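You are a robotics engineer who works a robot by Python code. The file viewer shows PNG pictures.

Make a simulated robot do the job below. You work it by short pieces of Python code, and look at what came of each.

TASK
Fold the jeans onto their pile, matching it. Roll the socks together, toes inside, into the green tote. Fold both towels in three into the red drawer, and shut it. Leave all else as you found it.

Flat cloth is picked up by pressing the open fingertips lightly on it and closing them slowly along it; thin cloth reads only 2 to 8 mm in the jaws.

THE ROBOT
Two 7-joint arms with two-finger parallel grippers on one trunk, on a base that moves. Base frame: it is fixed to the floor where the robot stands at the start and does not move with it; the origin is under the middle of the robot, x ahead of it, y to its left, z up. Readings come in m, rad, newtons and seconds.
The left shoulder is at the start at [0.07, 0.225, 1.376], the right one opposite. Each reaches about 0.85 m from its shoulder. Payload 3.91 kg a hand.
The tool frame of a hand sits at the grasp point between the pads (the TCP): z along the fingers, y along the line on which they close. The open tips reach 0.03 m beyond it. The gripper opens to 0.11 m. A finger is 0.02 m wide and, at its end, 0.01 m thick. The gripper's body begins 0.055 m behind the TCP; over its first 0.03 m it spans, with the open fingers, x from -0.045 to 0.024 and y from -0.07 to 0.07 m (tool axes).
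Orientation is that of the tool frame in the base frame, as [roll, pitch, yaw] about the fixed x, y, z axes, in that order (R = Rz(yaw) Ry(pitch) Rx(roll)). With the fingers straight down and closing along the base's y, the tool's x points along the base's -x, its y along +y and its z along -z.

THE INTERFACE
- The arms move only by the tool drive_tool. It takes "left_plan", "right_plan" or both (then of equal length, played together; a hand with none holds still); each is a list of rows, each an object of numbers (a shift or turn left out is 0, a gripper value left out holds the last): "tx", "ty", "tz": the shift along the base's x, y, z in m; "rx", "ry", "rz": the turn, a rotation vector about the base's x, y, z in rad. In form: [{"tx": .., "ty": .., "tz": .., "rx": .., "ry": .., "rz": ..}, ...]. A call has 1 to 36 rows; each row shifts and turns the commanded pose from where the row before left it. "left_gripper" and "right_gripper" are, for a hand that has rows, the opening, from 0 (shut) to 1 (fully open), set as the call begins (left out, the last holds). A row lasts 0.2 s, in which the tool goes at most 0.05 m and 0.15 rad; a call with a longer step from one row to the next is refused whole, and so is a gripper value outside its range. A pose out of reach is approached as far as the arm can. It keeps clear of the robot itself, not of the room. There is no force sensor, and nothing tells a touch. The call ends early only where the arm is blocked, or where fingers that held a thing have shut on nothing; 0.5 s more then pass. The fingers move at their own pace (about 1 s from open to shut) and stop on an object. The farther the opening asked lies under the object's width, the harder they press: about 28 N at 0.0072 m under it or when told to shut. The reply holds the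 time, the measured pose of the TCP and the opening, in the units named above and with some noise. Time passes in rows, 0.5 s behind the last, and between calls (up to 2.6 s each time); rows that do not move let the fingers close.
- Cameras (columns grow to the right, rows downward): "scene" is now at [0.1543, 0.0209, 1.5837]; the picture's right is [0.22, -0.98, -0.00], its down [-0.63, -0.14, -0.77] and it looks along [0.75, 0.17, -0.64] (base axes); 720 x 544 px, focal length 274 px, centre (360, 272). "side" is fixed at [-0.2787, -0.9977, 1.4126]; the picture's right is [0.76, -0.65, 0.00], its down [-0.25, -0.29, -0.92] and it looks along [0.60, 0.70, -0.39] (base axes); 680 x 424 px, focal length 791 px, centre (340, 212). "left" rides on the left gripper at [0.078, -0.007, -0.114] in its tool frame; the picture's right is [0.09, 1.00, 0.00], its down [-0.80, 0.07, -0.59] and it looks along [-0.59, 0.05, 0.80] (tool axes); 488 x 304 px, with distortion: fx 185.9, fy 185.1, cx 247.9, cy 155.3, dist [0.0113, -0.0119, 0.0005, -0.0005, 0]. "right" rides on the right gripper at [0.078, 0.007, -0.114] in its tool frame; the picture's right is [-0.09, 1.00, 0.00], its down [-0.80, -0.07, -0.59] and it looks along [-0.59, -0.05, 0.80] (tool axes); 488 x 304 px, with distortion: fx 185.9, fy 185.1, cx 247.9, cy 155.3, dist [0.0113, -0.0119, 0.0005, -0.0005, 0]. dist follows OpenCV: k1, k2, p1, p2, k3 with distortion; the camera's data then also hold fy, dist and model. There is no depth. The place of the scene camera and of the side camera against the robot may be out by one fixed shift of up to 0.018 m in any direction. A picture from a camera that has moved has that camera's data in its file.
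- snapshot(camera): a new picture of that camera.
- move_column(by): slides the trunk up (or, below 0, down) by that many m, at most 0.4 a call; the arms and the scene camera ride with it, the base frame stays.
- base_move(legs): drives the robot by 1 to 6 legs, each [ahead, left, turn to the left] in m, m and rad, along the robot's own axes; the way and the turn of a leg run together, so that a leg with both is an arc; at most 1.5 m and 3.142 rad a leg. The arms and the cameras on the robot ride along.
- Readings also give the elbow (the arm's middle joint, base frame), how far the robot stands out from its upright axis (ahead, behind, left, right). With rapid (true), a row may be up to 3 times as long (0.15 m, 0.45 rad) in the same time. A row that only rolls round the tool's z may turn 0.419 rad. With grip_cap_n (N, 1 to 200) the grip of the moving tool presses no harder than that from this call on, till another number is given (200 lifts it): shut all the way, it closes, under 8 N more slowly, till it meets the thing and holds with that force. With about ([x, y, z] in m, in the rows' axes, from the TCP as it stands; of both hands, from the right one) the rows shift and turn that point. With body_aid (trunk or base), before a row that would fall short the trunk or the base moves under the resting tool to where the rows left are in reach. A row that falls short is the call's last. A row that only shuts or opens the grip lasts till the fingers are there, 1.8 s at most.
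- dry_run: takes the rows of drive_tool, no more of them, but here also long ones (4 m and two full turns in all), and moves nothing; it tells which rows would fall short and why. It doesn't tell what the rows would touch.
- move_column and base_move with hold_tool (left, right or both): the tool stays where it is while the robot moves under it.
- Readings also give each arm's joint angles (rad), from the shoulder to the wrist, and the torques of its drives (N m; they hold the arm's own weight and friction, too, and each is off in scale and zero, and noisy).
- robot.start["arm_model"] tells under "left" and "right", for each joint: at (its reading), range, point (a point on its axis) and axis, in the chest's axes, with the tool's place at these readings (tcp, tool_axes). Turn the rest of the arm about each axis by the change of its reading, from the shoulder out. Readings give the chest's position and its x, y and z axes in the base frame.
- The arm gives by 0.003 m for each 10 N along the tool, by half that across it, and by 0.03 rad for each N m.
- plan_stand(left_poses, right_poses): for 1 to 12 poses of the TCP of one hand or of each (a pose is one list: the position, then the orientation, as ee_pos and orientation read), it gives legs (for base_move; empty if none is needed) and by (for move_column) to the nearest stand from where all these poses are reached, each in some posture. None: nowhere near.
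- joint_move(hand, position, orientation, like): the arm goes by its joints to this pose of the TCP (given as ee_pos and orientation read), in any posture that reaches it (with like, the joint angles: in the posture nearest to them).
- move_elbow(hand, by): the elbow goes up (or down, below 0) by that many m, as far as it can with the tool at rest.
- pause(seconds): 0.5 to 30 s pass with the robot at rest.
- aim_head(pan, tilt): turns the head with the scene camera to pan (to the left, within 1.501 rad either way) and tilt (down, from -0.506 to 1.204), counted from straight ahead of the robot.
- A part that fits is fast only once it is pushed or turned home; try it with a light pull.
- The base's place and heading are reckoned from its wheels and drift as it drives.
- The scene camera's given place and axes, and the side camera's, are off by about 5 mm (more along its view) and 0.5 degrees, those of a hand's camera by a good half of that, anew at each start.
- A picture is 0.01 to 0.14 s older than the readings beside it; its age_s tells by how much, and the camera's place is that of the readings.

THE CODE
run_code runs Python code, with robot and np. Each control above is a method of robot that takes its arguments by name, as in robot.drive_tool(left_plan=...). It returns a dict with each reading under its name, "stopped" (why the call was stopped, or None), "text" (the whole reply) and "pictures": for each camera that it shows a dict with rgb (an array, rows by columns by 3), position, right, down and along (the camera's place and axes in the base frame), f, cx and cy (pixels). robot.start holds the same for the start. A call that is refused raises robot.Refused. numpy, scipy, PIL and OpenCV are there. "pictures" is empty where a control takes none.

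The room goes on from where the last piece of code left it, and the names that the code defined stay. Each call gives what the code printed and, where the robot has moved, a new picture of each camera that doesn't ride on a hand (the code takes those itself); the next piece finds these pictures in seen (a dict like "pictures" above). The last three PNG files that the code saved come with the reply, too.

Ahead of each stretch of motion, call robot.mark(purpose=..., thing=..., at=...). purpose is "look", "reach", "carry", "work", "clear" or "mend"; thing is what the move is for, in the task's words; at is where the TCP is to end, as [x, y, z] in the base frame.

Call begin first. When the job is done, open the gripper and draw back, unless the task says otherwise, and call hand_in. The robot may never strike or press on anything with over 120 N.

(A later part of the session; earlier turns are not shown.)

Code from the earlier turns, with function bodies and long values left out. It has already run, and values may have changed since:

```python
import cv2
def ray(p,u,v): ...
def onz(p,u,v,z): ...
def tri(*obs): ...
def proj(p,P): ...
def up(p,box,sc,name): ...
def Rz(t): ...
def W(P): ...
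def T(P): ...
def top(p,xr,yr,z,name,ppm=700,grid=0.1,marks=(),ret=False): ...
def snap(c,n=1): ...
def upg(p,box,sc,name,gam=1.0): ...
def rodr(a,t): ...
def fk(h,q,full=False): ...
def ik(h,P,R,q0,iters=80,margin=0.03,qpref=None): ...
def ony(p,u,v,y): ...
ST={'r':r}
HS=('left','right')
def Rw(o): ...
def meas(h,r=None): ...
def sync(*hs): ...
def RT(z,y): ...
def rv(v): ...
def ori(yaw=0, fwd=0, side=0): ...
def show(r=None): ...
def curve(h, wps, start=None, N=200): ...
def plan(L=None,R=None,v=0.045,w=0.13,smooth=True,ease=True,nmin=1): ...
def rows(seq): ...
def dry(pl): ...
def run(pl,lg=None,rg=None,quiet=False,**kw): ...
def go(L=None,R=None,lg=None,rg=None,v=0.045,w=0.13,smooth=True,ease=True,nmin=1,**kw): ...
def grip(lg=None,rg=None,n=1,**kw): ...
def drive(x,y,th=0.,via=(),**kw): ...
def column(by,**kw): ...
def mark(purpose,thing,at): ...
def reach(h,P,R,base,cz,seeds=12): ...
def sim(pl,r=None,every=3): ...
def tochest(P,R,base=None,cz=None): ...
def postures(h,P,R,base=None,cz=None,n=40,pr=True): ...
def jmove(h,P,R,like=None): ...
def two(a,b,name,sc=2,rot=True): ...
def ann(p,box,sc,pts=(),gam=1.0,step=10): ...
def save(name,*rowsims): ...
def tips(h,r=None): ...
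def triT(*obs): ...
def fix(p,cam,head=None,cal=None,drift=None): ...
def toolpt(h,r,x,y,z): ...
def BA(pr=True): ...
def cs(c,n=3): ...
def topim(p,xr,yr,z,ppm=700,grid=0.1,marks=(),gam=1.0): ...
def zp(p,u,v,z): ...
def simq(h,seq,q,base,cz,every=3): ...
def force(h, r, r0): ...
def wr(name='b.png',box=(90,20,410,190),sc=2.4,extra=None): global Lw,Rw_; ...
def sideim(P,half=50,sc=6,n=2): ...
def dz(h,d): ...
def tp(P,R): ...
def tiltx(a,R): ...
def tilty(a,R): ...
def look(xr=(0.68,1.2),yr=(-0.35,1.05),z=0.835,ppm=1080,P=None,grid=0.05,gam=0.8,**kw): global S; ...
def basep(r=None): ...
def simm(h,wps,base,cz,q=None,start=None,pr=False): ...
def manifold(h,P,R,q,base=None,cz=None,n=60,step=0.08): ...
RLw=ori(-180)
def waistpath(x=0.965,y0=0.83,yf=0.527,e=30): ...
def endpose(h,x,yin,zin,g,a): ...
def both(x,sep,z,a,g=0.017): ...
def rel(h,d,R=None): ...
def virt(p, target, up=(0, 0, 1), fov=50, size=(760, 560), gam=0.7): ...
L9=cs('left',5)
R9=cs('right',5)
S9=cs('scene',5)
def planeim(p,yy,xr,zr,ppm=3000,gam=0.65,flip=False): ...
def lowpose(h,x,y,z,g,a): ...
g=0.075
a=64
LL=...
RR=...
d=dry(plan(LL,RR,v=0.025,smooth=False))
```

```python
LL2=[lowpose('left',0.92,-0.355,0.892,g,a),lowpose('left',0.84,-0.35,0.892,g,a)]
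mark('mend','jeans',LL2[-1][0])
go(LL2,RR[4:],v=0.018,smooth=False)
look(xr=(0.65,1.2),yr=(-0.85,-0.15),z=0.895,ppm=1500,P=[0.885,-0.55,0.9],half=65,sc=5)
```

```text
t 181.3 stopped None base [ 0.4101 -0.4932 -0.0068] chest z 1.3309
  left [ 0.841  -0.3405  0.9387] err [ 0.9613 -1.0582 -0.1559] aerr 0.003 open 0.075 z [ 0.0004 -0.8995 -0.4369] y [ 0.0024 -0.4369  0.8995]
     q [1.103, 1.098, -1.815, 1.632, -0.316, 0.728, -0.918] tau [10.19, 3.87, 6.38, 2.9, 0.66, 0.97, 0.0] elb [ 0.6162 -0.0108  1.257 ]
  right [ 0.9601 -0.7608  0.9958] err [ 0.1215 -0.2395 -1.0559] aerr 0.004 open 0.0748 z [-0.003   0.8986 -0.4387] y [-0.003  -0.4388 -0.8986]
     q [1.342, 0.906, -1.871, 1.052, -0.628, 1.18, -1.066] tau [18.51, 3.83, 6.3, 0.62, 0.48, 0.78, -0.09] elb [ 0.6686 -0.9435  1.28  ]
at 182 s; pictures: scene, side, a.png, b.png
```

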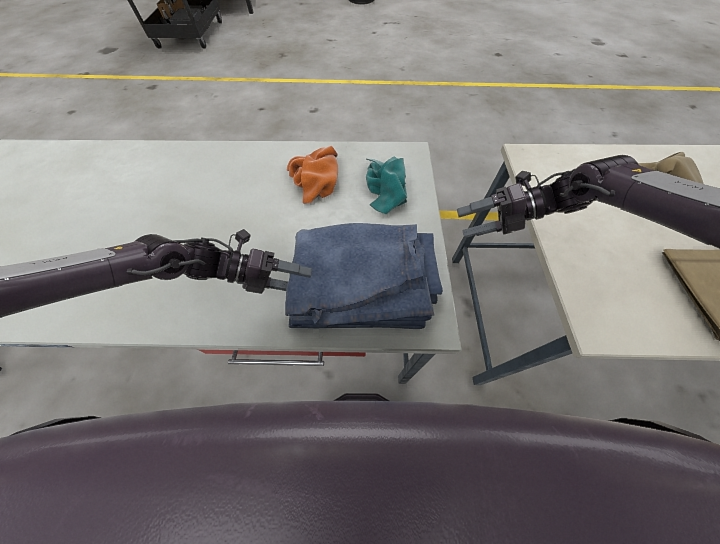

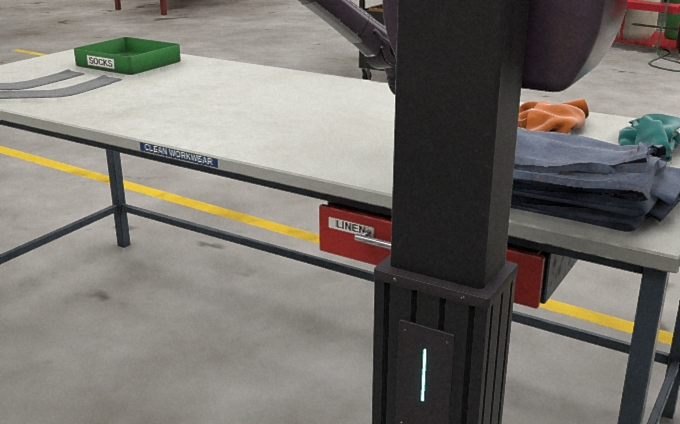

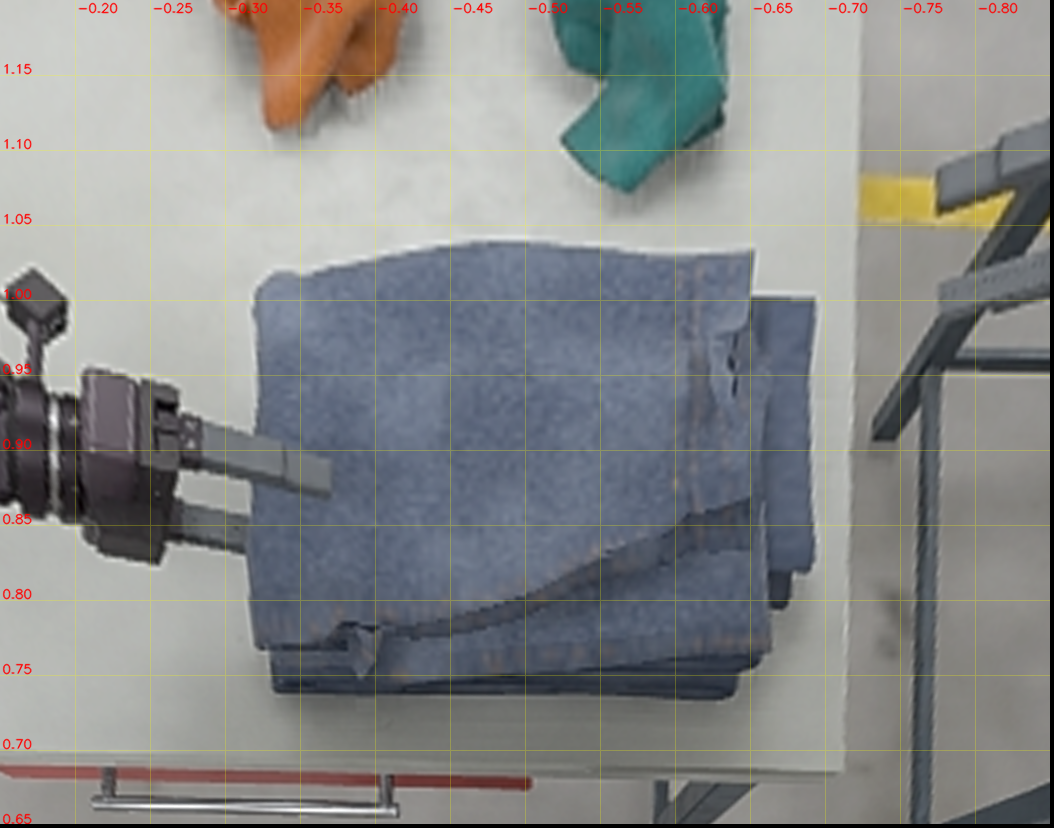

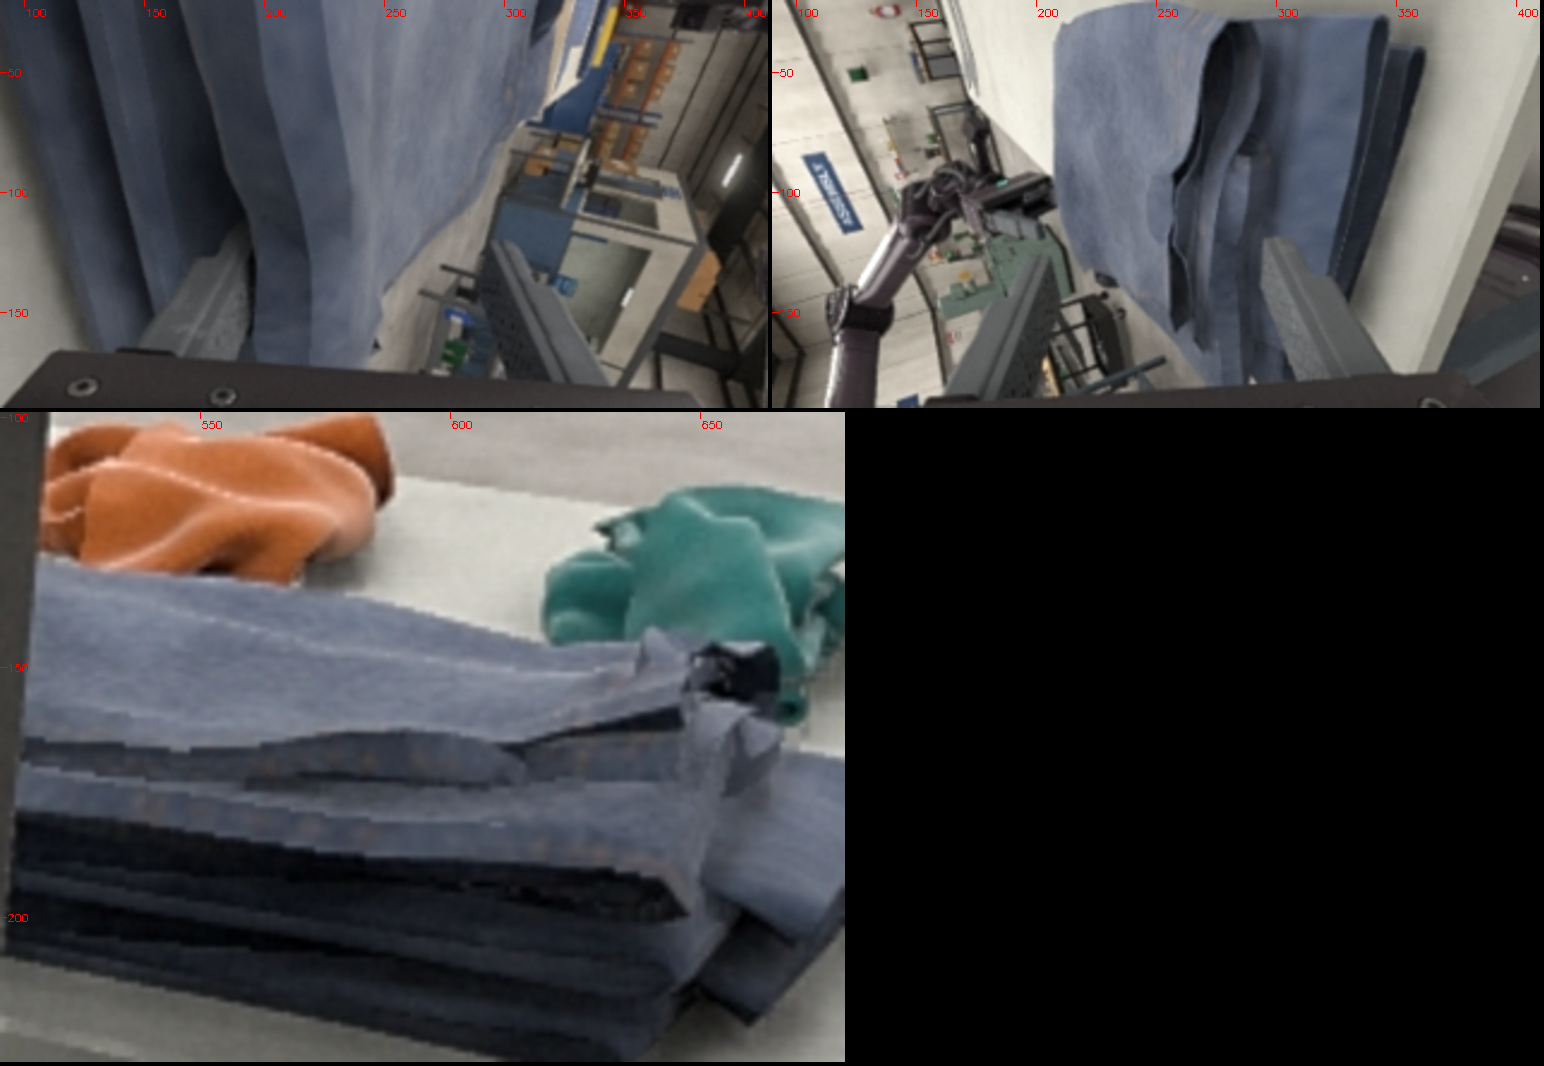

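```python
LL2=[lowpose('left',0.82,-0.335,0.891,g,a),lowpose('left',0.815,-0.285,0.892,g,a),lowpose('left',0.86,-0.23,0.95,g,a)]
mark('clear','jeans',LL2[-1][0])
go(LL2,v=0.022)
look(xr=(0.65,1.2),yr=(-0.85,-0.15),z=0.895,ppm=1500)
save('c.png',planeim(Lw,-0.328,(0.72,1.06),(0.82,0.97),4000),planeim(Rw_,-0.655,(0.72,1.06),(0.82,0.97),4000))
```

```text
t 184.8 stopped None base [ 0.4095 -0.4927 -0.0068] chest z 1.3322
  left [ 0.8609 -0.2199  0.997 ] err [ 0.9012 -0.3776  0.1441] aerr 0.005 open 0.075 z [-0.0009 -0.8995 -0.4369] y [ 0.0051 -0.4369  0.8995]
     q [1.33, 1.257, -1.892, 1.506, -0.564, 1.018, -1.061] tau [10.74, 2.11, 7.58, -0.04, 0.7, 0.87, -0.08] elb [0.5872 0.01   1.3001]
  right [ 0.9601 -0.7602  0.9961] err [ 0.0839  0.2977 -0.7559] aerr 0.002 open 0.0748 z [-0.0021  0.8986 -0.4387] y [-0.0012 -0.4387 -0.8986]
     q [1.339, 0.902, -1.871, 1.045, -0.627, 1.182, -1.068] tau [19.03, 4.11, 6.06, 0.44, 0.49, 0.87, -0.09] elb [ 0.6699 -0.9429  1.28  ]
at 185 s; pictures: scene, side, a.png, b.png, c.png
```

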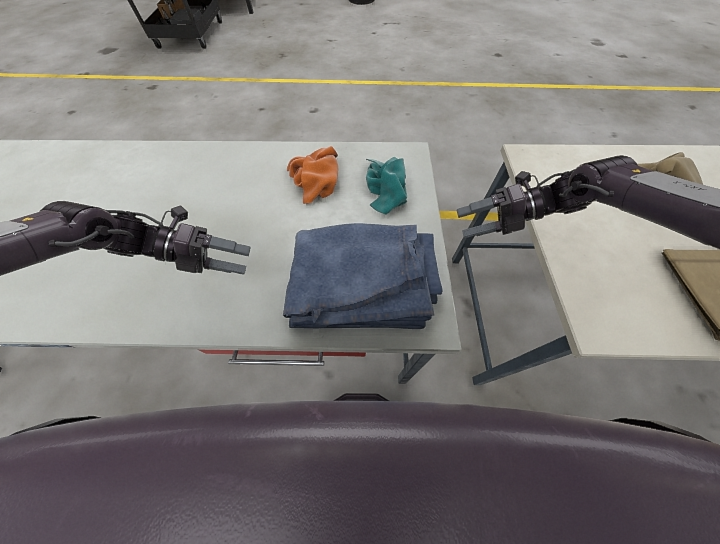

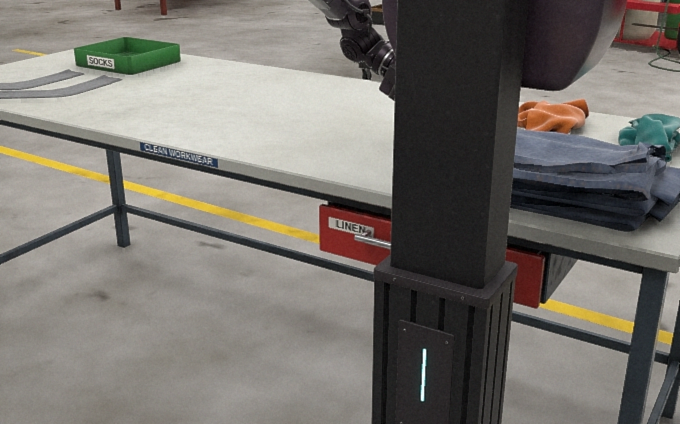

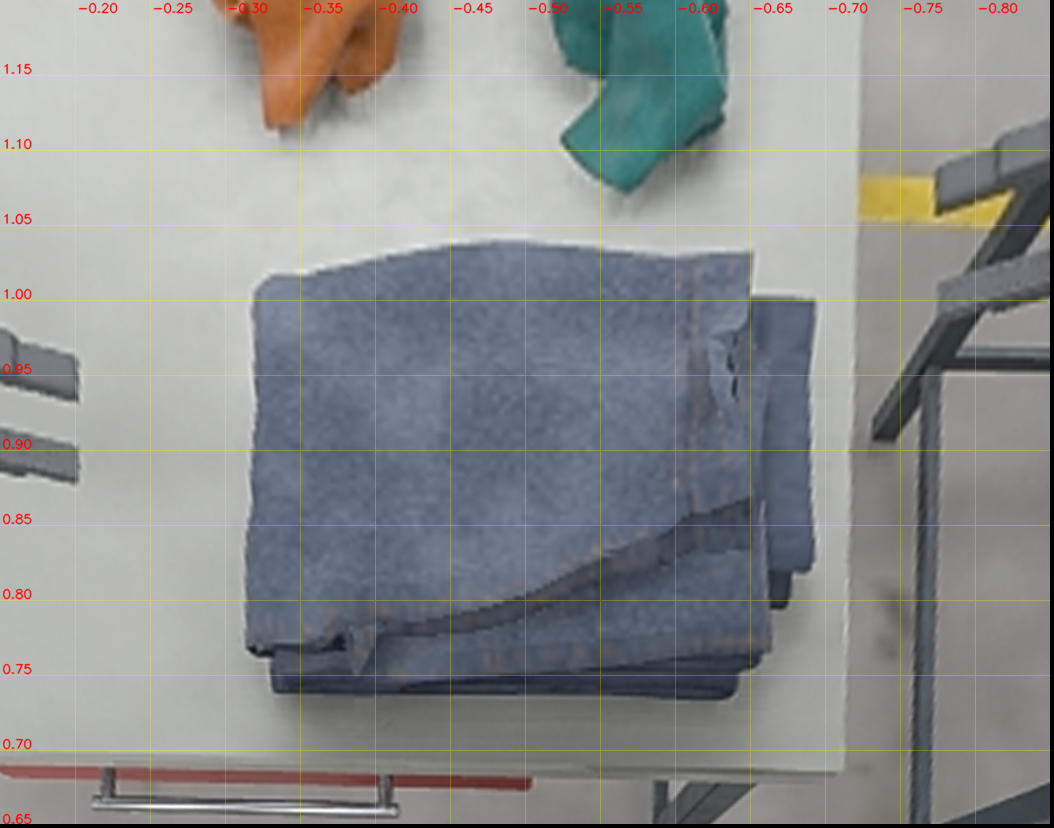

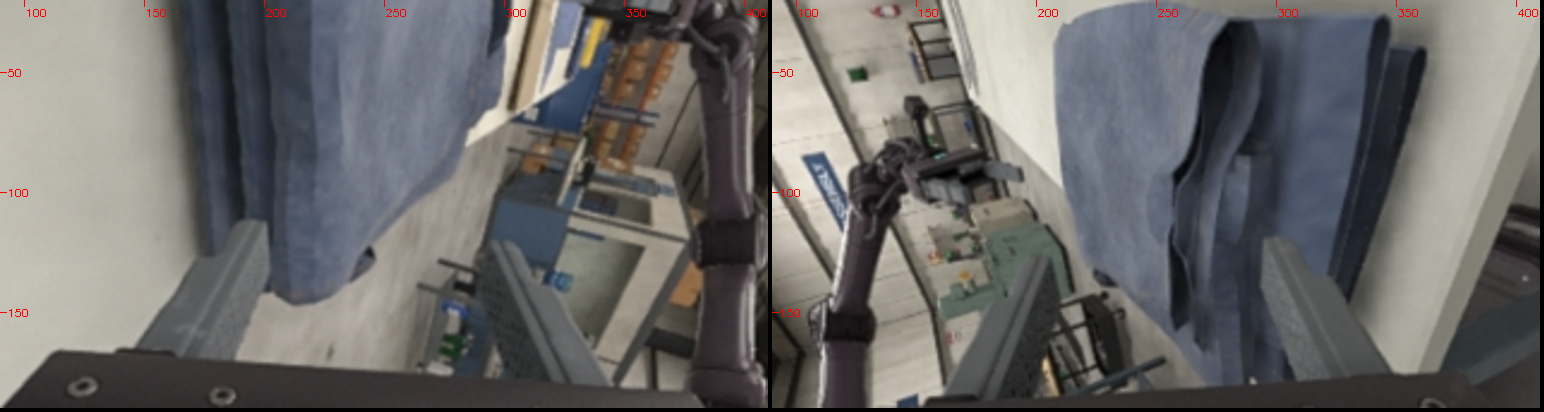

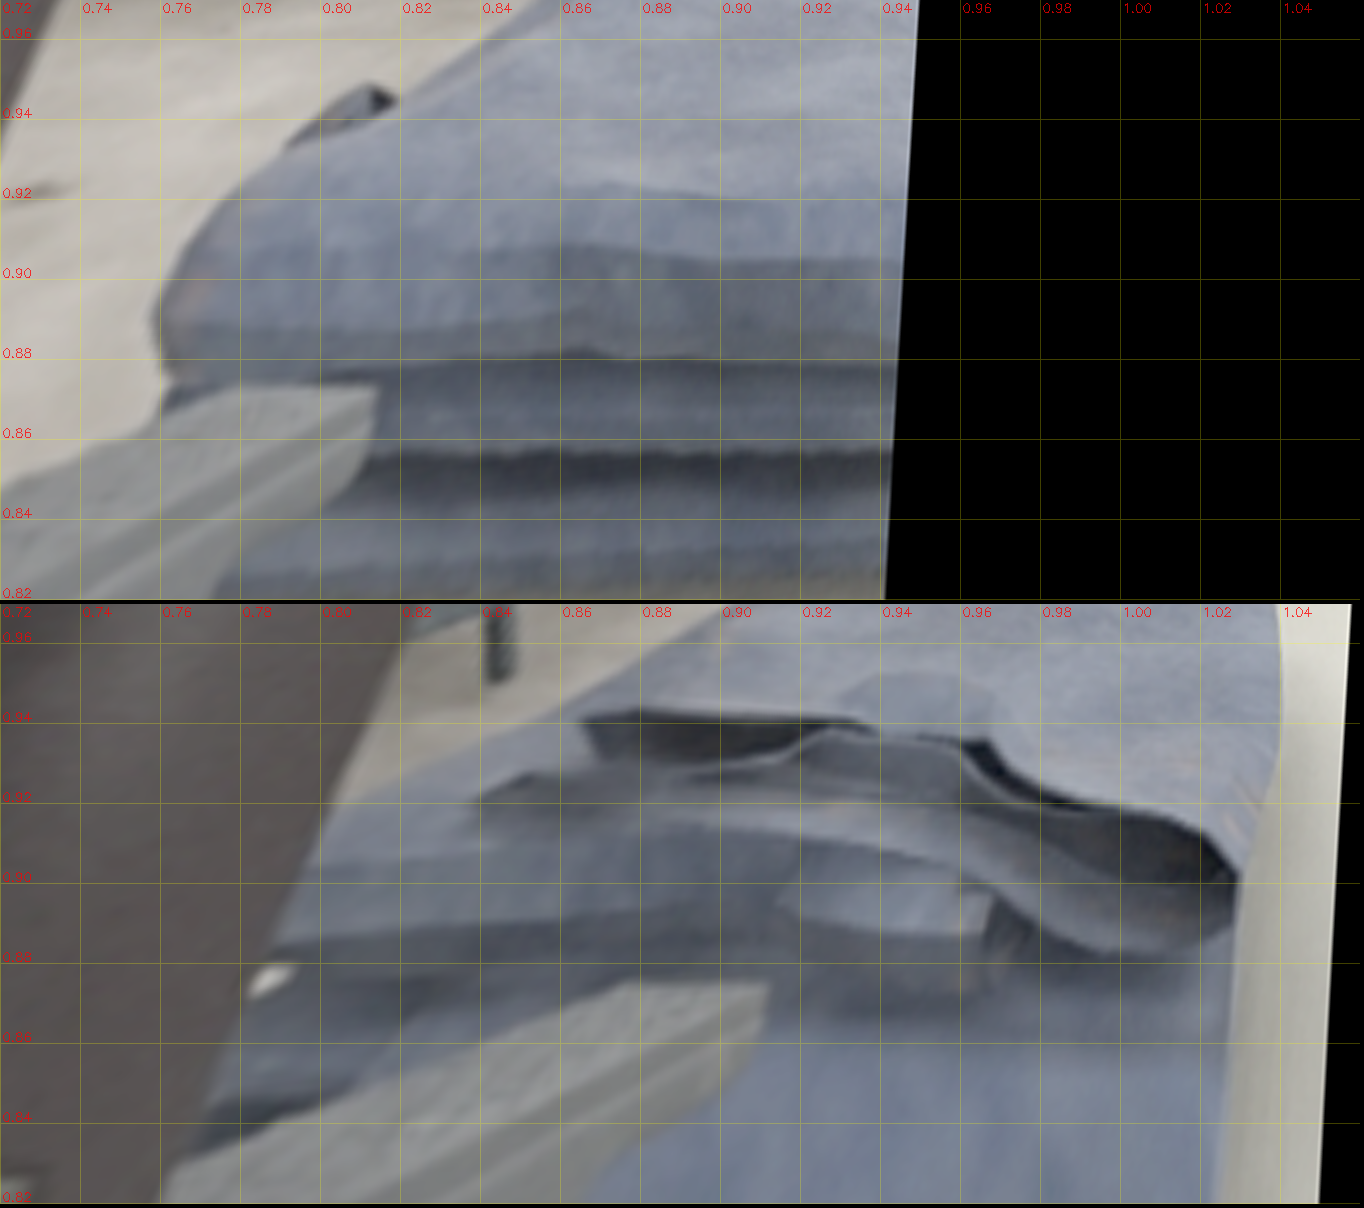

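```python
mark('reach','socks',[1.05,1.0,1.07])
column(0.075)
drive(0.57,0.85,np.radians(55),via=[(0.43,0.45,0.)])
S=cs('scene',4)
save('a.png',topim(S,(0.68,1.5),(0.7,1.5),0.824,1200,0.05,gam=0.8))
```

```text
t 186.3 stopped None base [ 0.41   -0.4926 -0.0068] chest z 1.4064
  left [ 0.861  -0.2199  1.0707] err [0. 0. 0.] aerr 0.000 open 0.075 z [-0.0009 -0.8995 -0.4369] y [ 0.0051 -0.4369  0.8995]
     q [1.342, 1.257, -1.908, 1.51, -0.553, 1.019, -1.054] tau [11.45, 3.12, 8.04, 0.32, 0.68, 0.76, -0.07] elb [0.5872 0.01   1.375 ]
  right [ 0.9607 -0.76    1.0705] err [0. 0. 0.] aerr 0.000 open 0.0748 z [-0.0039  0.8986 -0.4387] y [-0.0003 -0.4388 -0.8986]
     q [1.346, 0.902, -1.885, 1.051, -0.604, 1.183, -1.049] tau [18.81, 3.99, 6.38, 0.26, 0.41, 0.76, -0.06] elb [ 0.6696 -0.9438  1.356 ]
t 194.7 stopped None base [0.5751 0.8516 0.9201] chest z 1.4063
  left [0.6276 1.3758 1.0715] err [0. 0. 0.] aerr 0.000 open 0.075 z [ 0.7189 -0.5407 -0.4369] y [ 0.3525 -0.2582  0.8995]
     q [1.344, 1.258, -1.908, 1.511, -0.555, 1.019, -1.054] tau [11.32, 2.77, 7.61, 0.58, 0.72, 0.74, -0.11] elb [0.2791 1.2947 1.375 ]
  right [1.119  1.1309 1.071 ] err [0. 0. 0.] aerr 0.000 open 0.0748 z [-0.72    0.5377 -0.4387] y [ 0.3502 -0.2643 -0.8986]
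     q [1.347, 0.908, -1.883, 1.058, -0.604, 1.182, -1.049] tau [18.89, 4.26, 6.58, 0.69, 0.41, 0.72, -0.12] elb [1.0915 0.786  1.356 ]
at 195 s; pictures: scene, side, a.png
```

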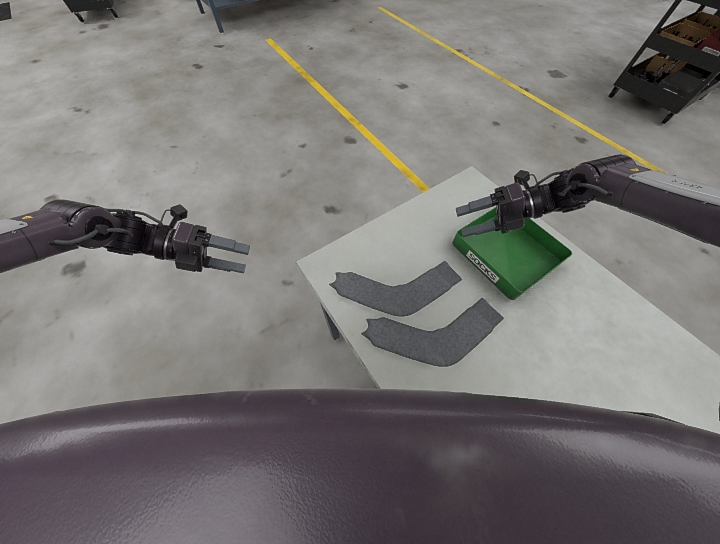

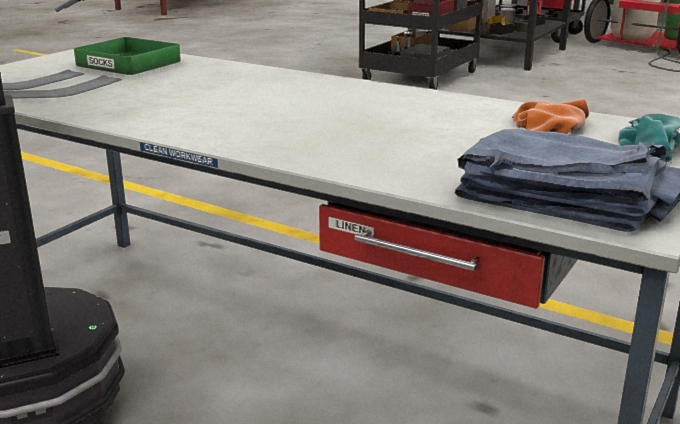

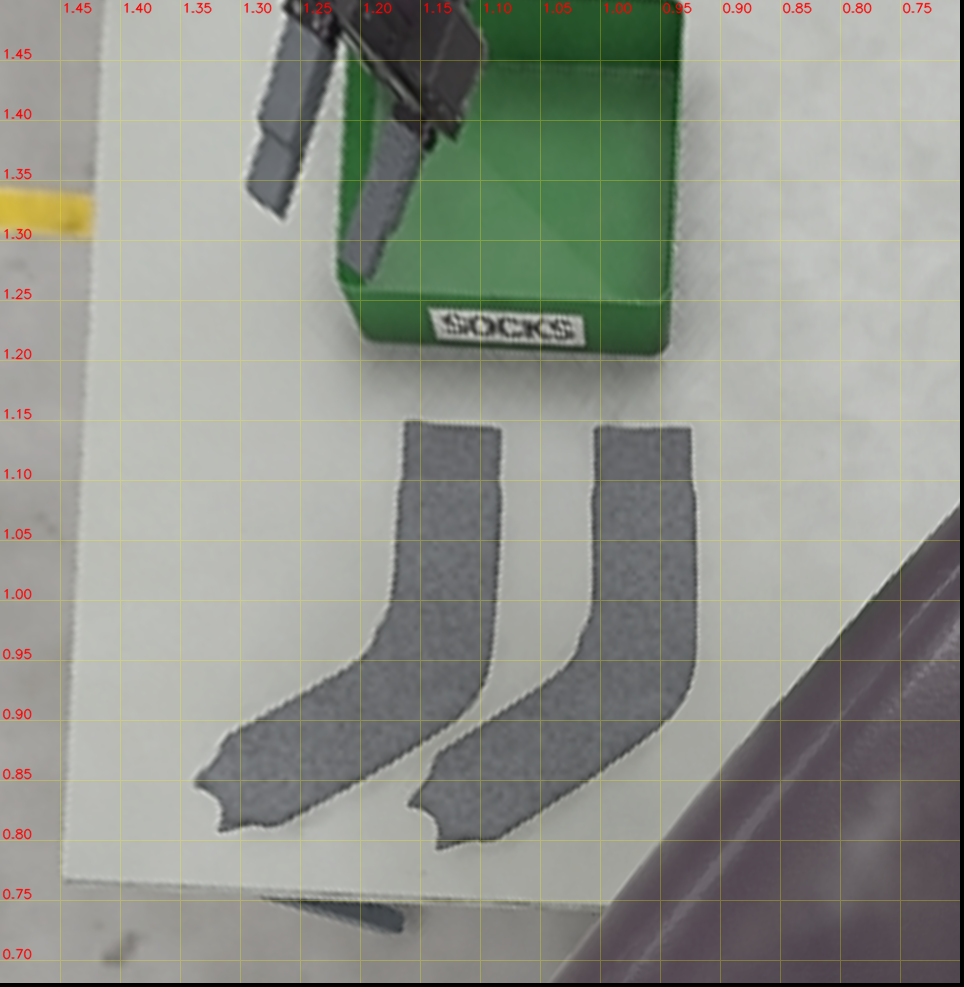

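```python
print(ST['r']['head pan, tilt'],ST['r']['robot x, y, heading'],ST['r']['chest axes'],S['along'])
save('a.png',[ann(S,(190,220,270,290),7,tips('left'),step=20),ann(S,(440,180,520,250),7,tips('right'),step=20)])
im=topim(S,(0.76,1.19),(0.88,1.40),0.824,2000,0)
gry=im.astype(float).mean(2);m=((gry<150)&(np.abs(im[...,1].astype(float)-im[...,0])<20)).astype(np.uint8)
m=cv2.morphologyEx(m,cv2.MORPH_OPEN,np.ones((5,5),np.uint8))
n,lab,st,cen=cv2.connectedComponentsWithStats(m)
SO=[]
for i in range(1,n):
    if st[i,4]>60000 and st[i,4]<200000:
        c=max(cv2.findContours((lab==i).astype(np.uint8),cv2.RETR_EXTERNAL,cv2.CHAIN_APPROX_NONE)[0],key=len)
        ap=cv2.approxPolyDP(c,5,True)[:,0];P=np.c_[1.19-(ap[:,1]+.5)/2000,1.40-(ap[:,0]+.5)/2000];SO.append(P);print(st[i,4]/4e6,'\n',P.round(3).tolist())
```

```text
[-0.002, 1.051] [0.2859, 0.9842, 1.229] [[0.3335, 0.9427, -0.0045], [-0.9427, 0.3335, -0.0008], [0.0008, 0.0045, 1.0]] [ 0.1594  0.465  -0.8708]
at 195 s; pictures: a.png
```

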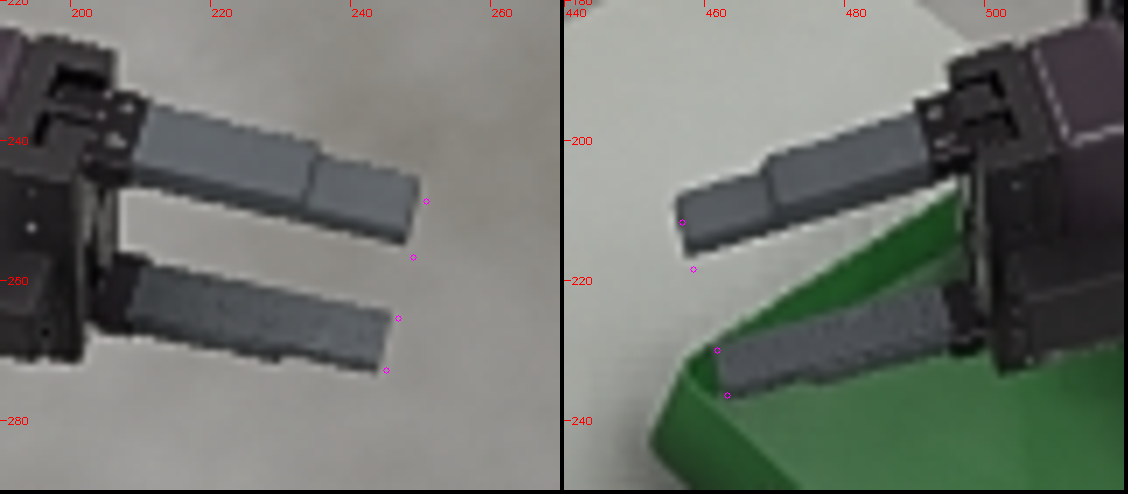

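```python
def u2(a): a=np.radians(a);return np.array([np.cos(a),np.sin(a),0])
ut=u2(123.5);Rtoe=ori(-146.5);Rcuf=ori(270)
gt=np.array([0.818,1.137,0])-ut*0.017;gc=np.array([1.127,0.964,0])
Zv=np.array([0,0,1.])
pl=plan(L=[tp(gt+Zv*0.885,Rtoe)],R=[tp(gc+Zv*0.885,Rcuf)]);d=dry(pl)
mark('reach','socks',gt+Zv*0.915)
if 'every row' in d['text']:
    run(pl,lg=0.04,rg=0.04);wr()
    save('c.png',[topim(Lw,(0.76,0.94),(1.02,1.20),0.824,3500,0.02,tips('left'),gam=0.8),topim(Rw_,(1.03,1.21),(0.88,1.06),0.824,3500,0.02,tips('right'),gam=0.8)])
```

```text
DRY 12 rows: every row is in reach
t 197.7 stopped None base [0.5774 0.8492 0.9201] chest z 1.4066
  left [0.8283 1.122  0.9156] err [ 0.9003 -0.7911  0.6   ] aerr 0.004 open 0.04 z [ 0.0003 -0.0041 -1.    ] y [ 0.5534 -0.8329  0.0036]
     q [1.29, 0.04, -2.019, 1.452, -1.079, -0.227, -0.485] tau [14.1, -2.2, 7.02, 1.61, 0.08, 0.05, -0.06] elb [0.6162 1.2652 1.315 ]
  right [1.1271 0.9635 0.9145] err [ 0.1309 -0.4954 -0.5   ] aerr 0.003 open 0.0398 z [ 0.0004 -0.002  -1.    ] y [1.     0.0016 0.0004]
     q [1.407, 1.037, -2.14, 1.555, -0.859, -0.077, -1.707] tau [14.88, 3.58, 5.28, 1.31, -0.03, 0.15, -0.12] elb [1.0937 0.7475 1.369 ]
at 198 s; pictures: scene, side, b.png, c.png
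```

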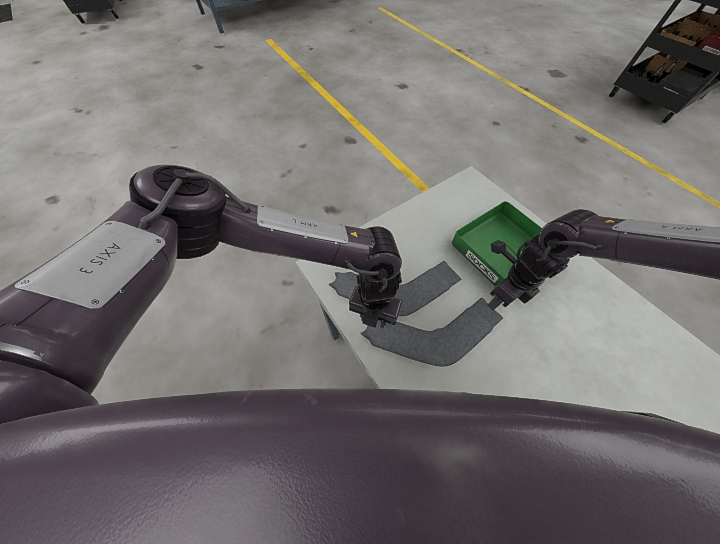

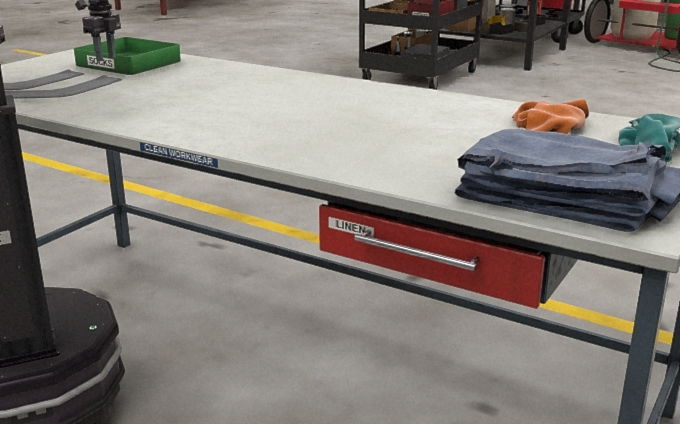

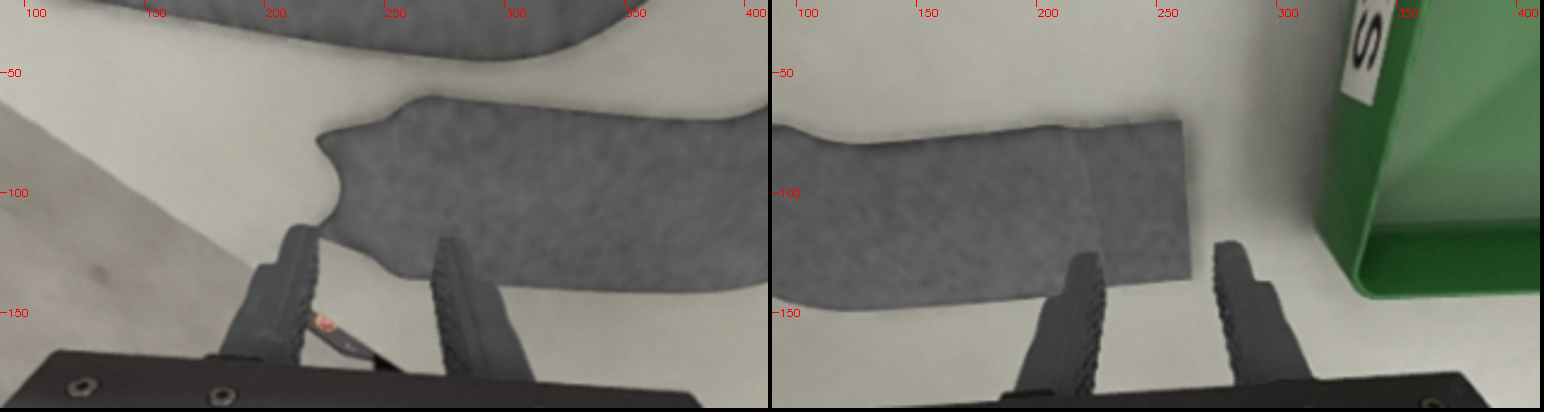

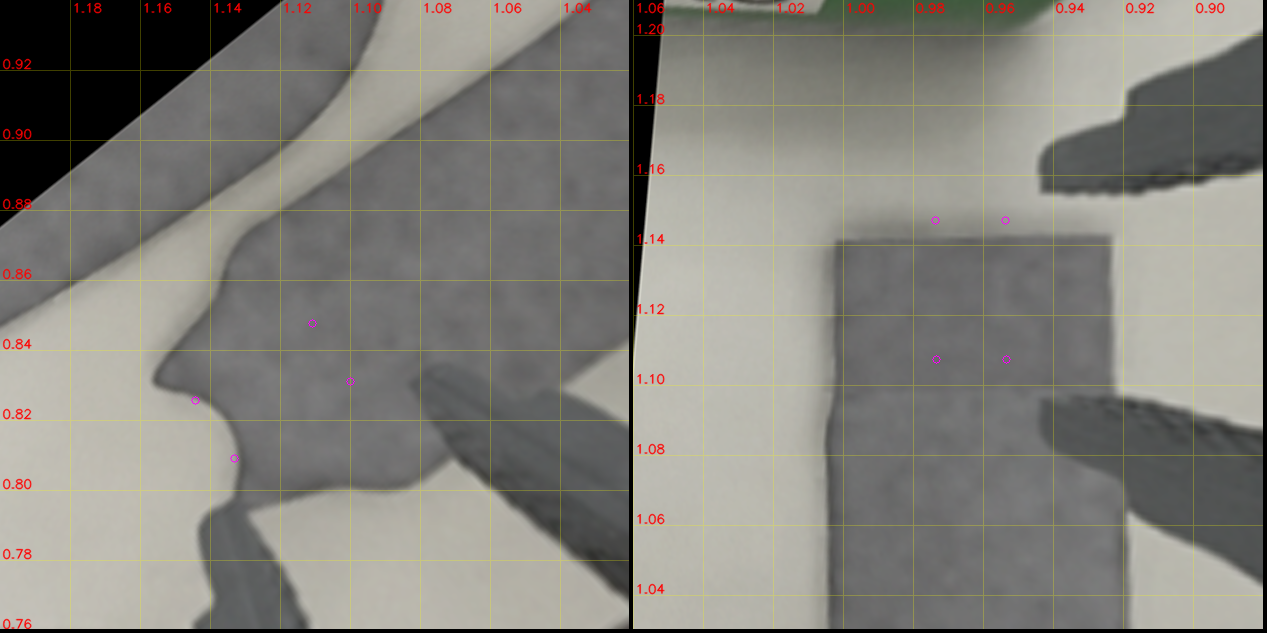

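```python
sync()
gt=np.array([0.827,1.1235,0]);gc=np.array([1.126,0.963,0])
mark('reach','socks',gt+Zv*0.852)
go(L=[tp(gt+Zv*0.833,Rtoe)],R=[tp(gc+Zv*0.833,Rcuf)],v=0.025,quiet=True);r0=ST['r']
go(L=[tp(gt+Zv*0.821,Rtoe)],R=[tp(gc+Zv*0.821,Rcuf)],v=0.007,ease=False)
for h in HS:print(force(h,ST['r'],r0),[t.round(4) for t in tips(h)[:2]])
```

```text
t 200.5 stopped None base [0.577  0.8486 0.9201] chest z 1.4067
  left [0.8269 1.1246 0.8524] err [-0.105  1.079  1.4  ] aerr 0.003 open 0.04 z [ 0.0034  0.0003 -1.    ] y [ 0.5517 -0.8341  0.0016]
     q [1.169, -0.014, -2.1, 1.26, -0.955, -0.239, -0.597] tau [12.29, -2.86, 5.65, 0.85, 0.2, 0.14, -0.09] elb [0.6199 1.2441 1.28  ]
  right [1.1256 0.9634 0.8524] err [-0.3855  0.3613  1.4   ] aerr 0.002 open 0.0396 z [-0.0016 -0.     -1.    ] y [ 1.      0.0016 -0.0016]
     q [1.248, 0.915, -2.143, 1.374, -0.721, -0.049, -1.724] tau [13.64, 3.57, 3.84, 0.98, -0.11, 0.22, -0.1] elb [1.0872 0.7758 1.334 ]
[-1.5795  0.4726  5.6586] [array([0.8076, 1.1358, 0.8223]), array([0.8297, 1.1024, 0.8224])]
[0.2427 0.1465 4.339 ] [array([1.1058, 0.9533, 0.8224]), array([1.1454, 0.9534, 0.8224])]
at 200 s; pictures: scene, side
```

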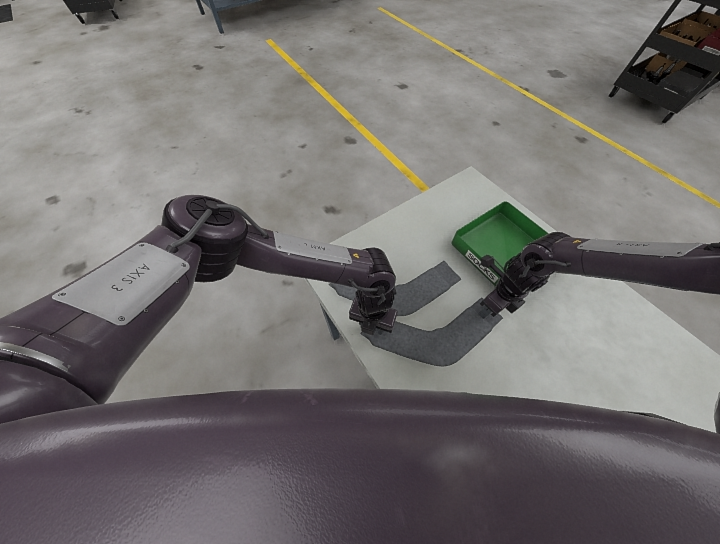

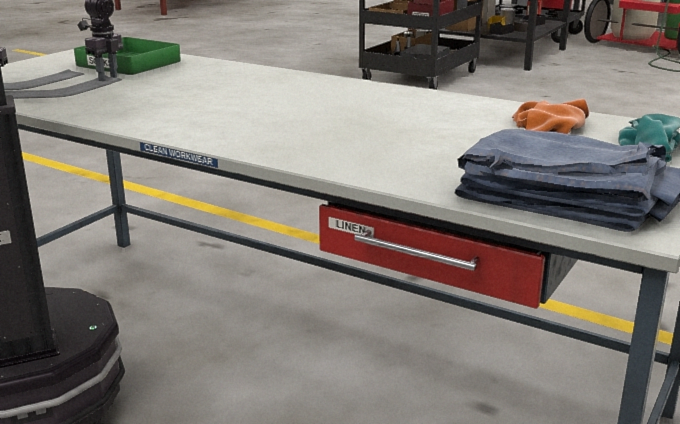

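```python
mark('work','socks',gt-ut*0.017+Zv*0.852)
gt1=gt-ut*0.017;gc1=gc-np.array([0.017,0,0])
go(L=[tp(gt1+Zv*0.8215,Rtoe)],R=[tp(gc1+Zv*0.8215,Rcuf)],lg=0,rg=0,nmin=5,ease=False,grip_cap_n=9)
wr()
```

```text
t 202.4 stopped None base [0.5774 0.8483 0.92  ] chest z 1.4066
  left [0.8365 1.1098 0.8525] err [0.1637 0.4989 1.    ] aerr 0.003 open 0.0154 z [-0.0025  0.0002 -1.    ] y [ 0.5517 -0.8341 -0.0016]
     q [1.154, -0.063, -2.091, 1.22, -0.977, -0.236, -0.583] tau [12.88, -2.14, 5.21, 0.66, 0.01, 0.01, -0.13] elb [0.6298 1.2325 1.277 ]
  right [1.1095 0.9635 0.8528] err [0.4844 0.4979 1.3   ] aerr 0.006 open 0.0134 z [-0.0056 -0.     -1.    ] y [ 1.      0.0016 -0.0056]
     q [1.244, 0.923, -2.14, 1.426, -0.724, -0.086, -1.698] tau [14.5, 3.45, 4.49, 1.57, -0.25, 0.0, -0.07] elb [1.0875 0.7736 1.334 ]
at 203 s; pictures: scene, side, b.png
```

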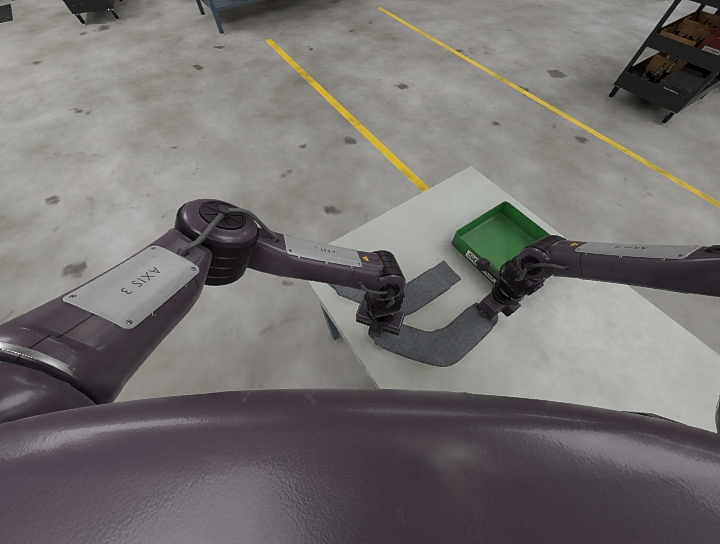

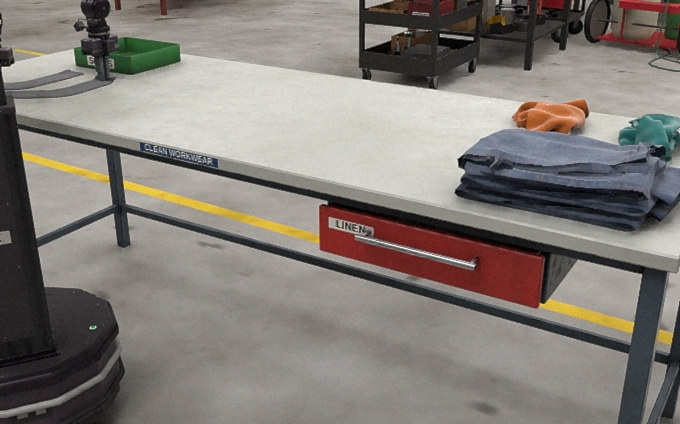

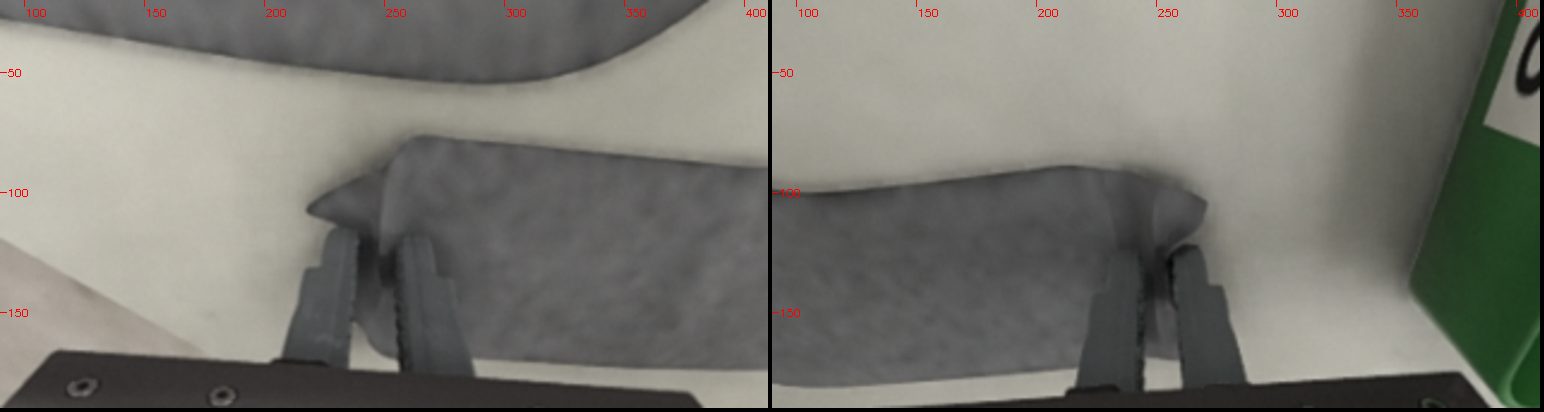

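```python
go(L=[tp(gt1+Zv*0.823,Rtoe)],R=[tp(gc1+Zv*0.823,Rcuf)],lg=0,rg=0,nmin=4,ease=False,grip_cap_n=14)
wr()
```

```text
t 204.7 stopped None base [0.5776 0.8486 0.92  ] chest z 1.4066
  left [0.8366 1.1101 0.8534] err [0.2554 0.7845 0.4   ] aerr 0.003 open 0.0024 z [-0.0025  0.0002 -1.    ] y [ 0.5508 -0.8346 -0.0016]
     q [1.155, -0.061, -2.089, 1.225, -0.979, -0.237, -0.583] tau [13.46, -2.72, 6.27, 1.38, 0.0, -0.01, -0.05] elb [0.6292 1.2337 1.277 ]
  right [1.1088 0.9638 0.8538] err [-0.1516  0.8071  0.8   ] aerr 0.003 open 0.0044 z [ 0.0004 -0.002  -1.    ] y [1.     0.0016 0.0004]
     q [1.246, 0.925, -2.138, 1.433, -0.728, -0.094, -1.696] tau [14.53, 3.74, 4.54, 0.97, -0.14, 0.08, -0.11] elb [1.0875 0.7736 1.335 ]
at 205 s; pictures: scene, side, b.png
```

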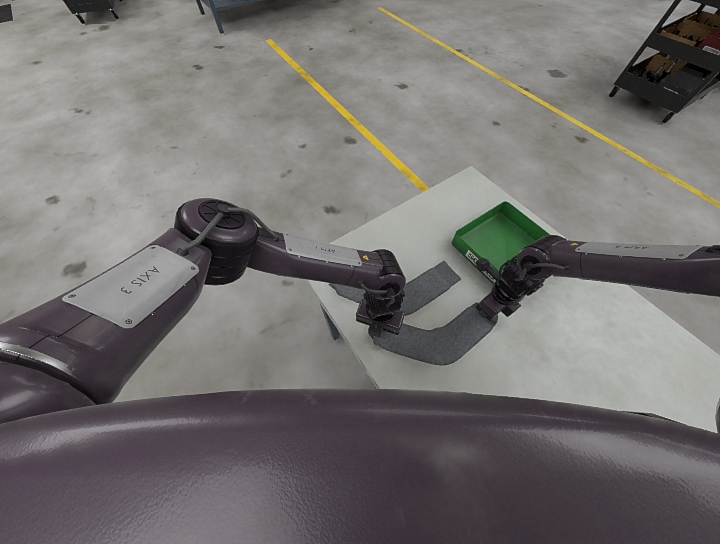

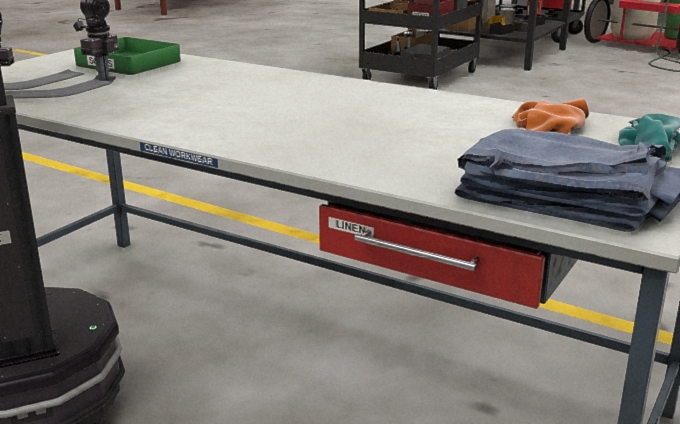

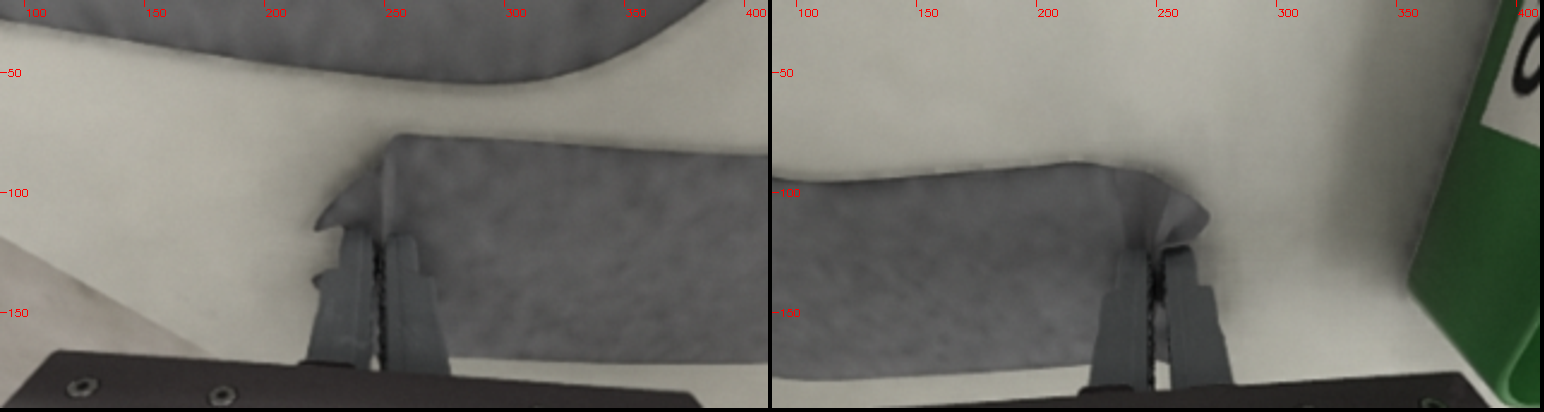

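```python
tt=np.array([0.8484,1.2878,0]);tc=np.array([1.111,1.124,0]);nn=np.array([-0.523,-0.852,0])
Rtoe2=ori(-150.2);Rcuf2=ori(266.3)
LL=[tp(gt1+Zv*0.87-nn*0.0,Rtoe),tp(tt+nn*0.10+Zv*0.945,Rtoe2)];RR=[tp(gc1+Zv*0.87,Rcuf),tp(tc+nn*0.10+Zv*0.945,Rcuf2)]
mark('carry','socks',LL[-1][0])
go(LL,RR,v=0.022)
def lookS(xr=(0.72,1.25),yr=(0.85,1.45),z=0.826,ppm=1600,P=None,**kw):
    look(xr,yr,z,ppm,P,**kw)
lookS(P=[0.95,1.1,0.87],half=40,sc=8)
```

```text
t 207.4 stopped None base [0.577  0.8495 0.92  ] chest z 1.4062
  left [0.7957 1.2034 0.9756] err [-0.4106  0.7883  0.6   ] aerr 0.007 open 0.0024 z [-0.      0.0041 -1.    ] y [ 0.492  -0.8706 -0.0036]
     q [1.457, 0.288, -1.988, 1.641, -1.129, -0.147, -0.632] tau [15.38, -0.82, 7.06, 0.06, 0.13, 0.15, -0.08] elb [0.56   1.3127 1.365 ]
  right [1.0592 1.0393 0.9763] err [0.5428 0.4807 1.3   ] aerr 0.003 open 0.0044 z [-0.0015  0.0021 -1.    ] y [ 0.9978 -0.0664 -0.0016]
     q [1.494, 0.908, -2.025, 1.714, -1.063, -0.12, -1.368] tau [15.45, 2.33, 6.19, 1.36, -0.04, 0.03, -0.13] elb [1.0946 0.7892 1.382 ]
at 208 s; pictures: scene, side, a.png, b.png
```

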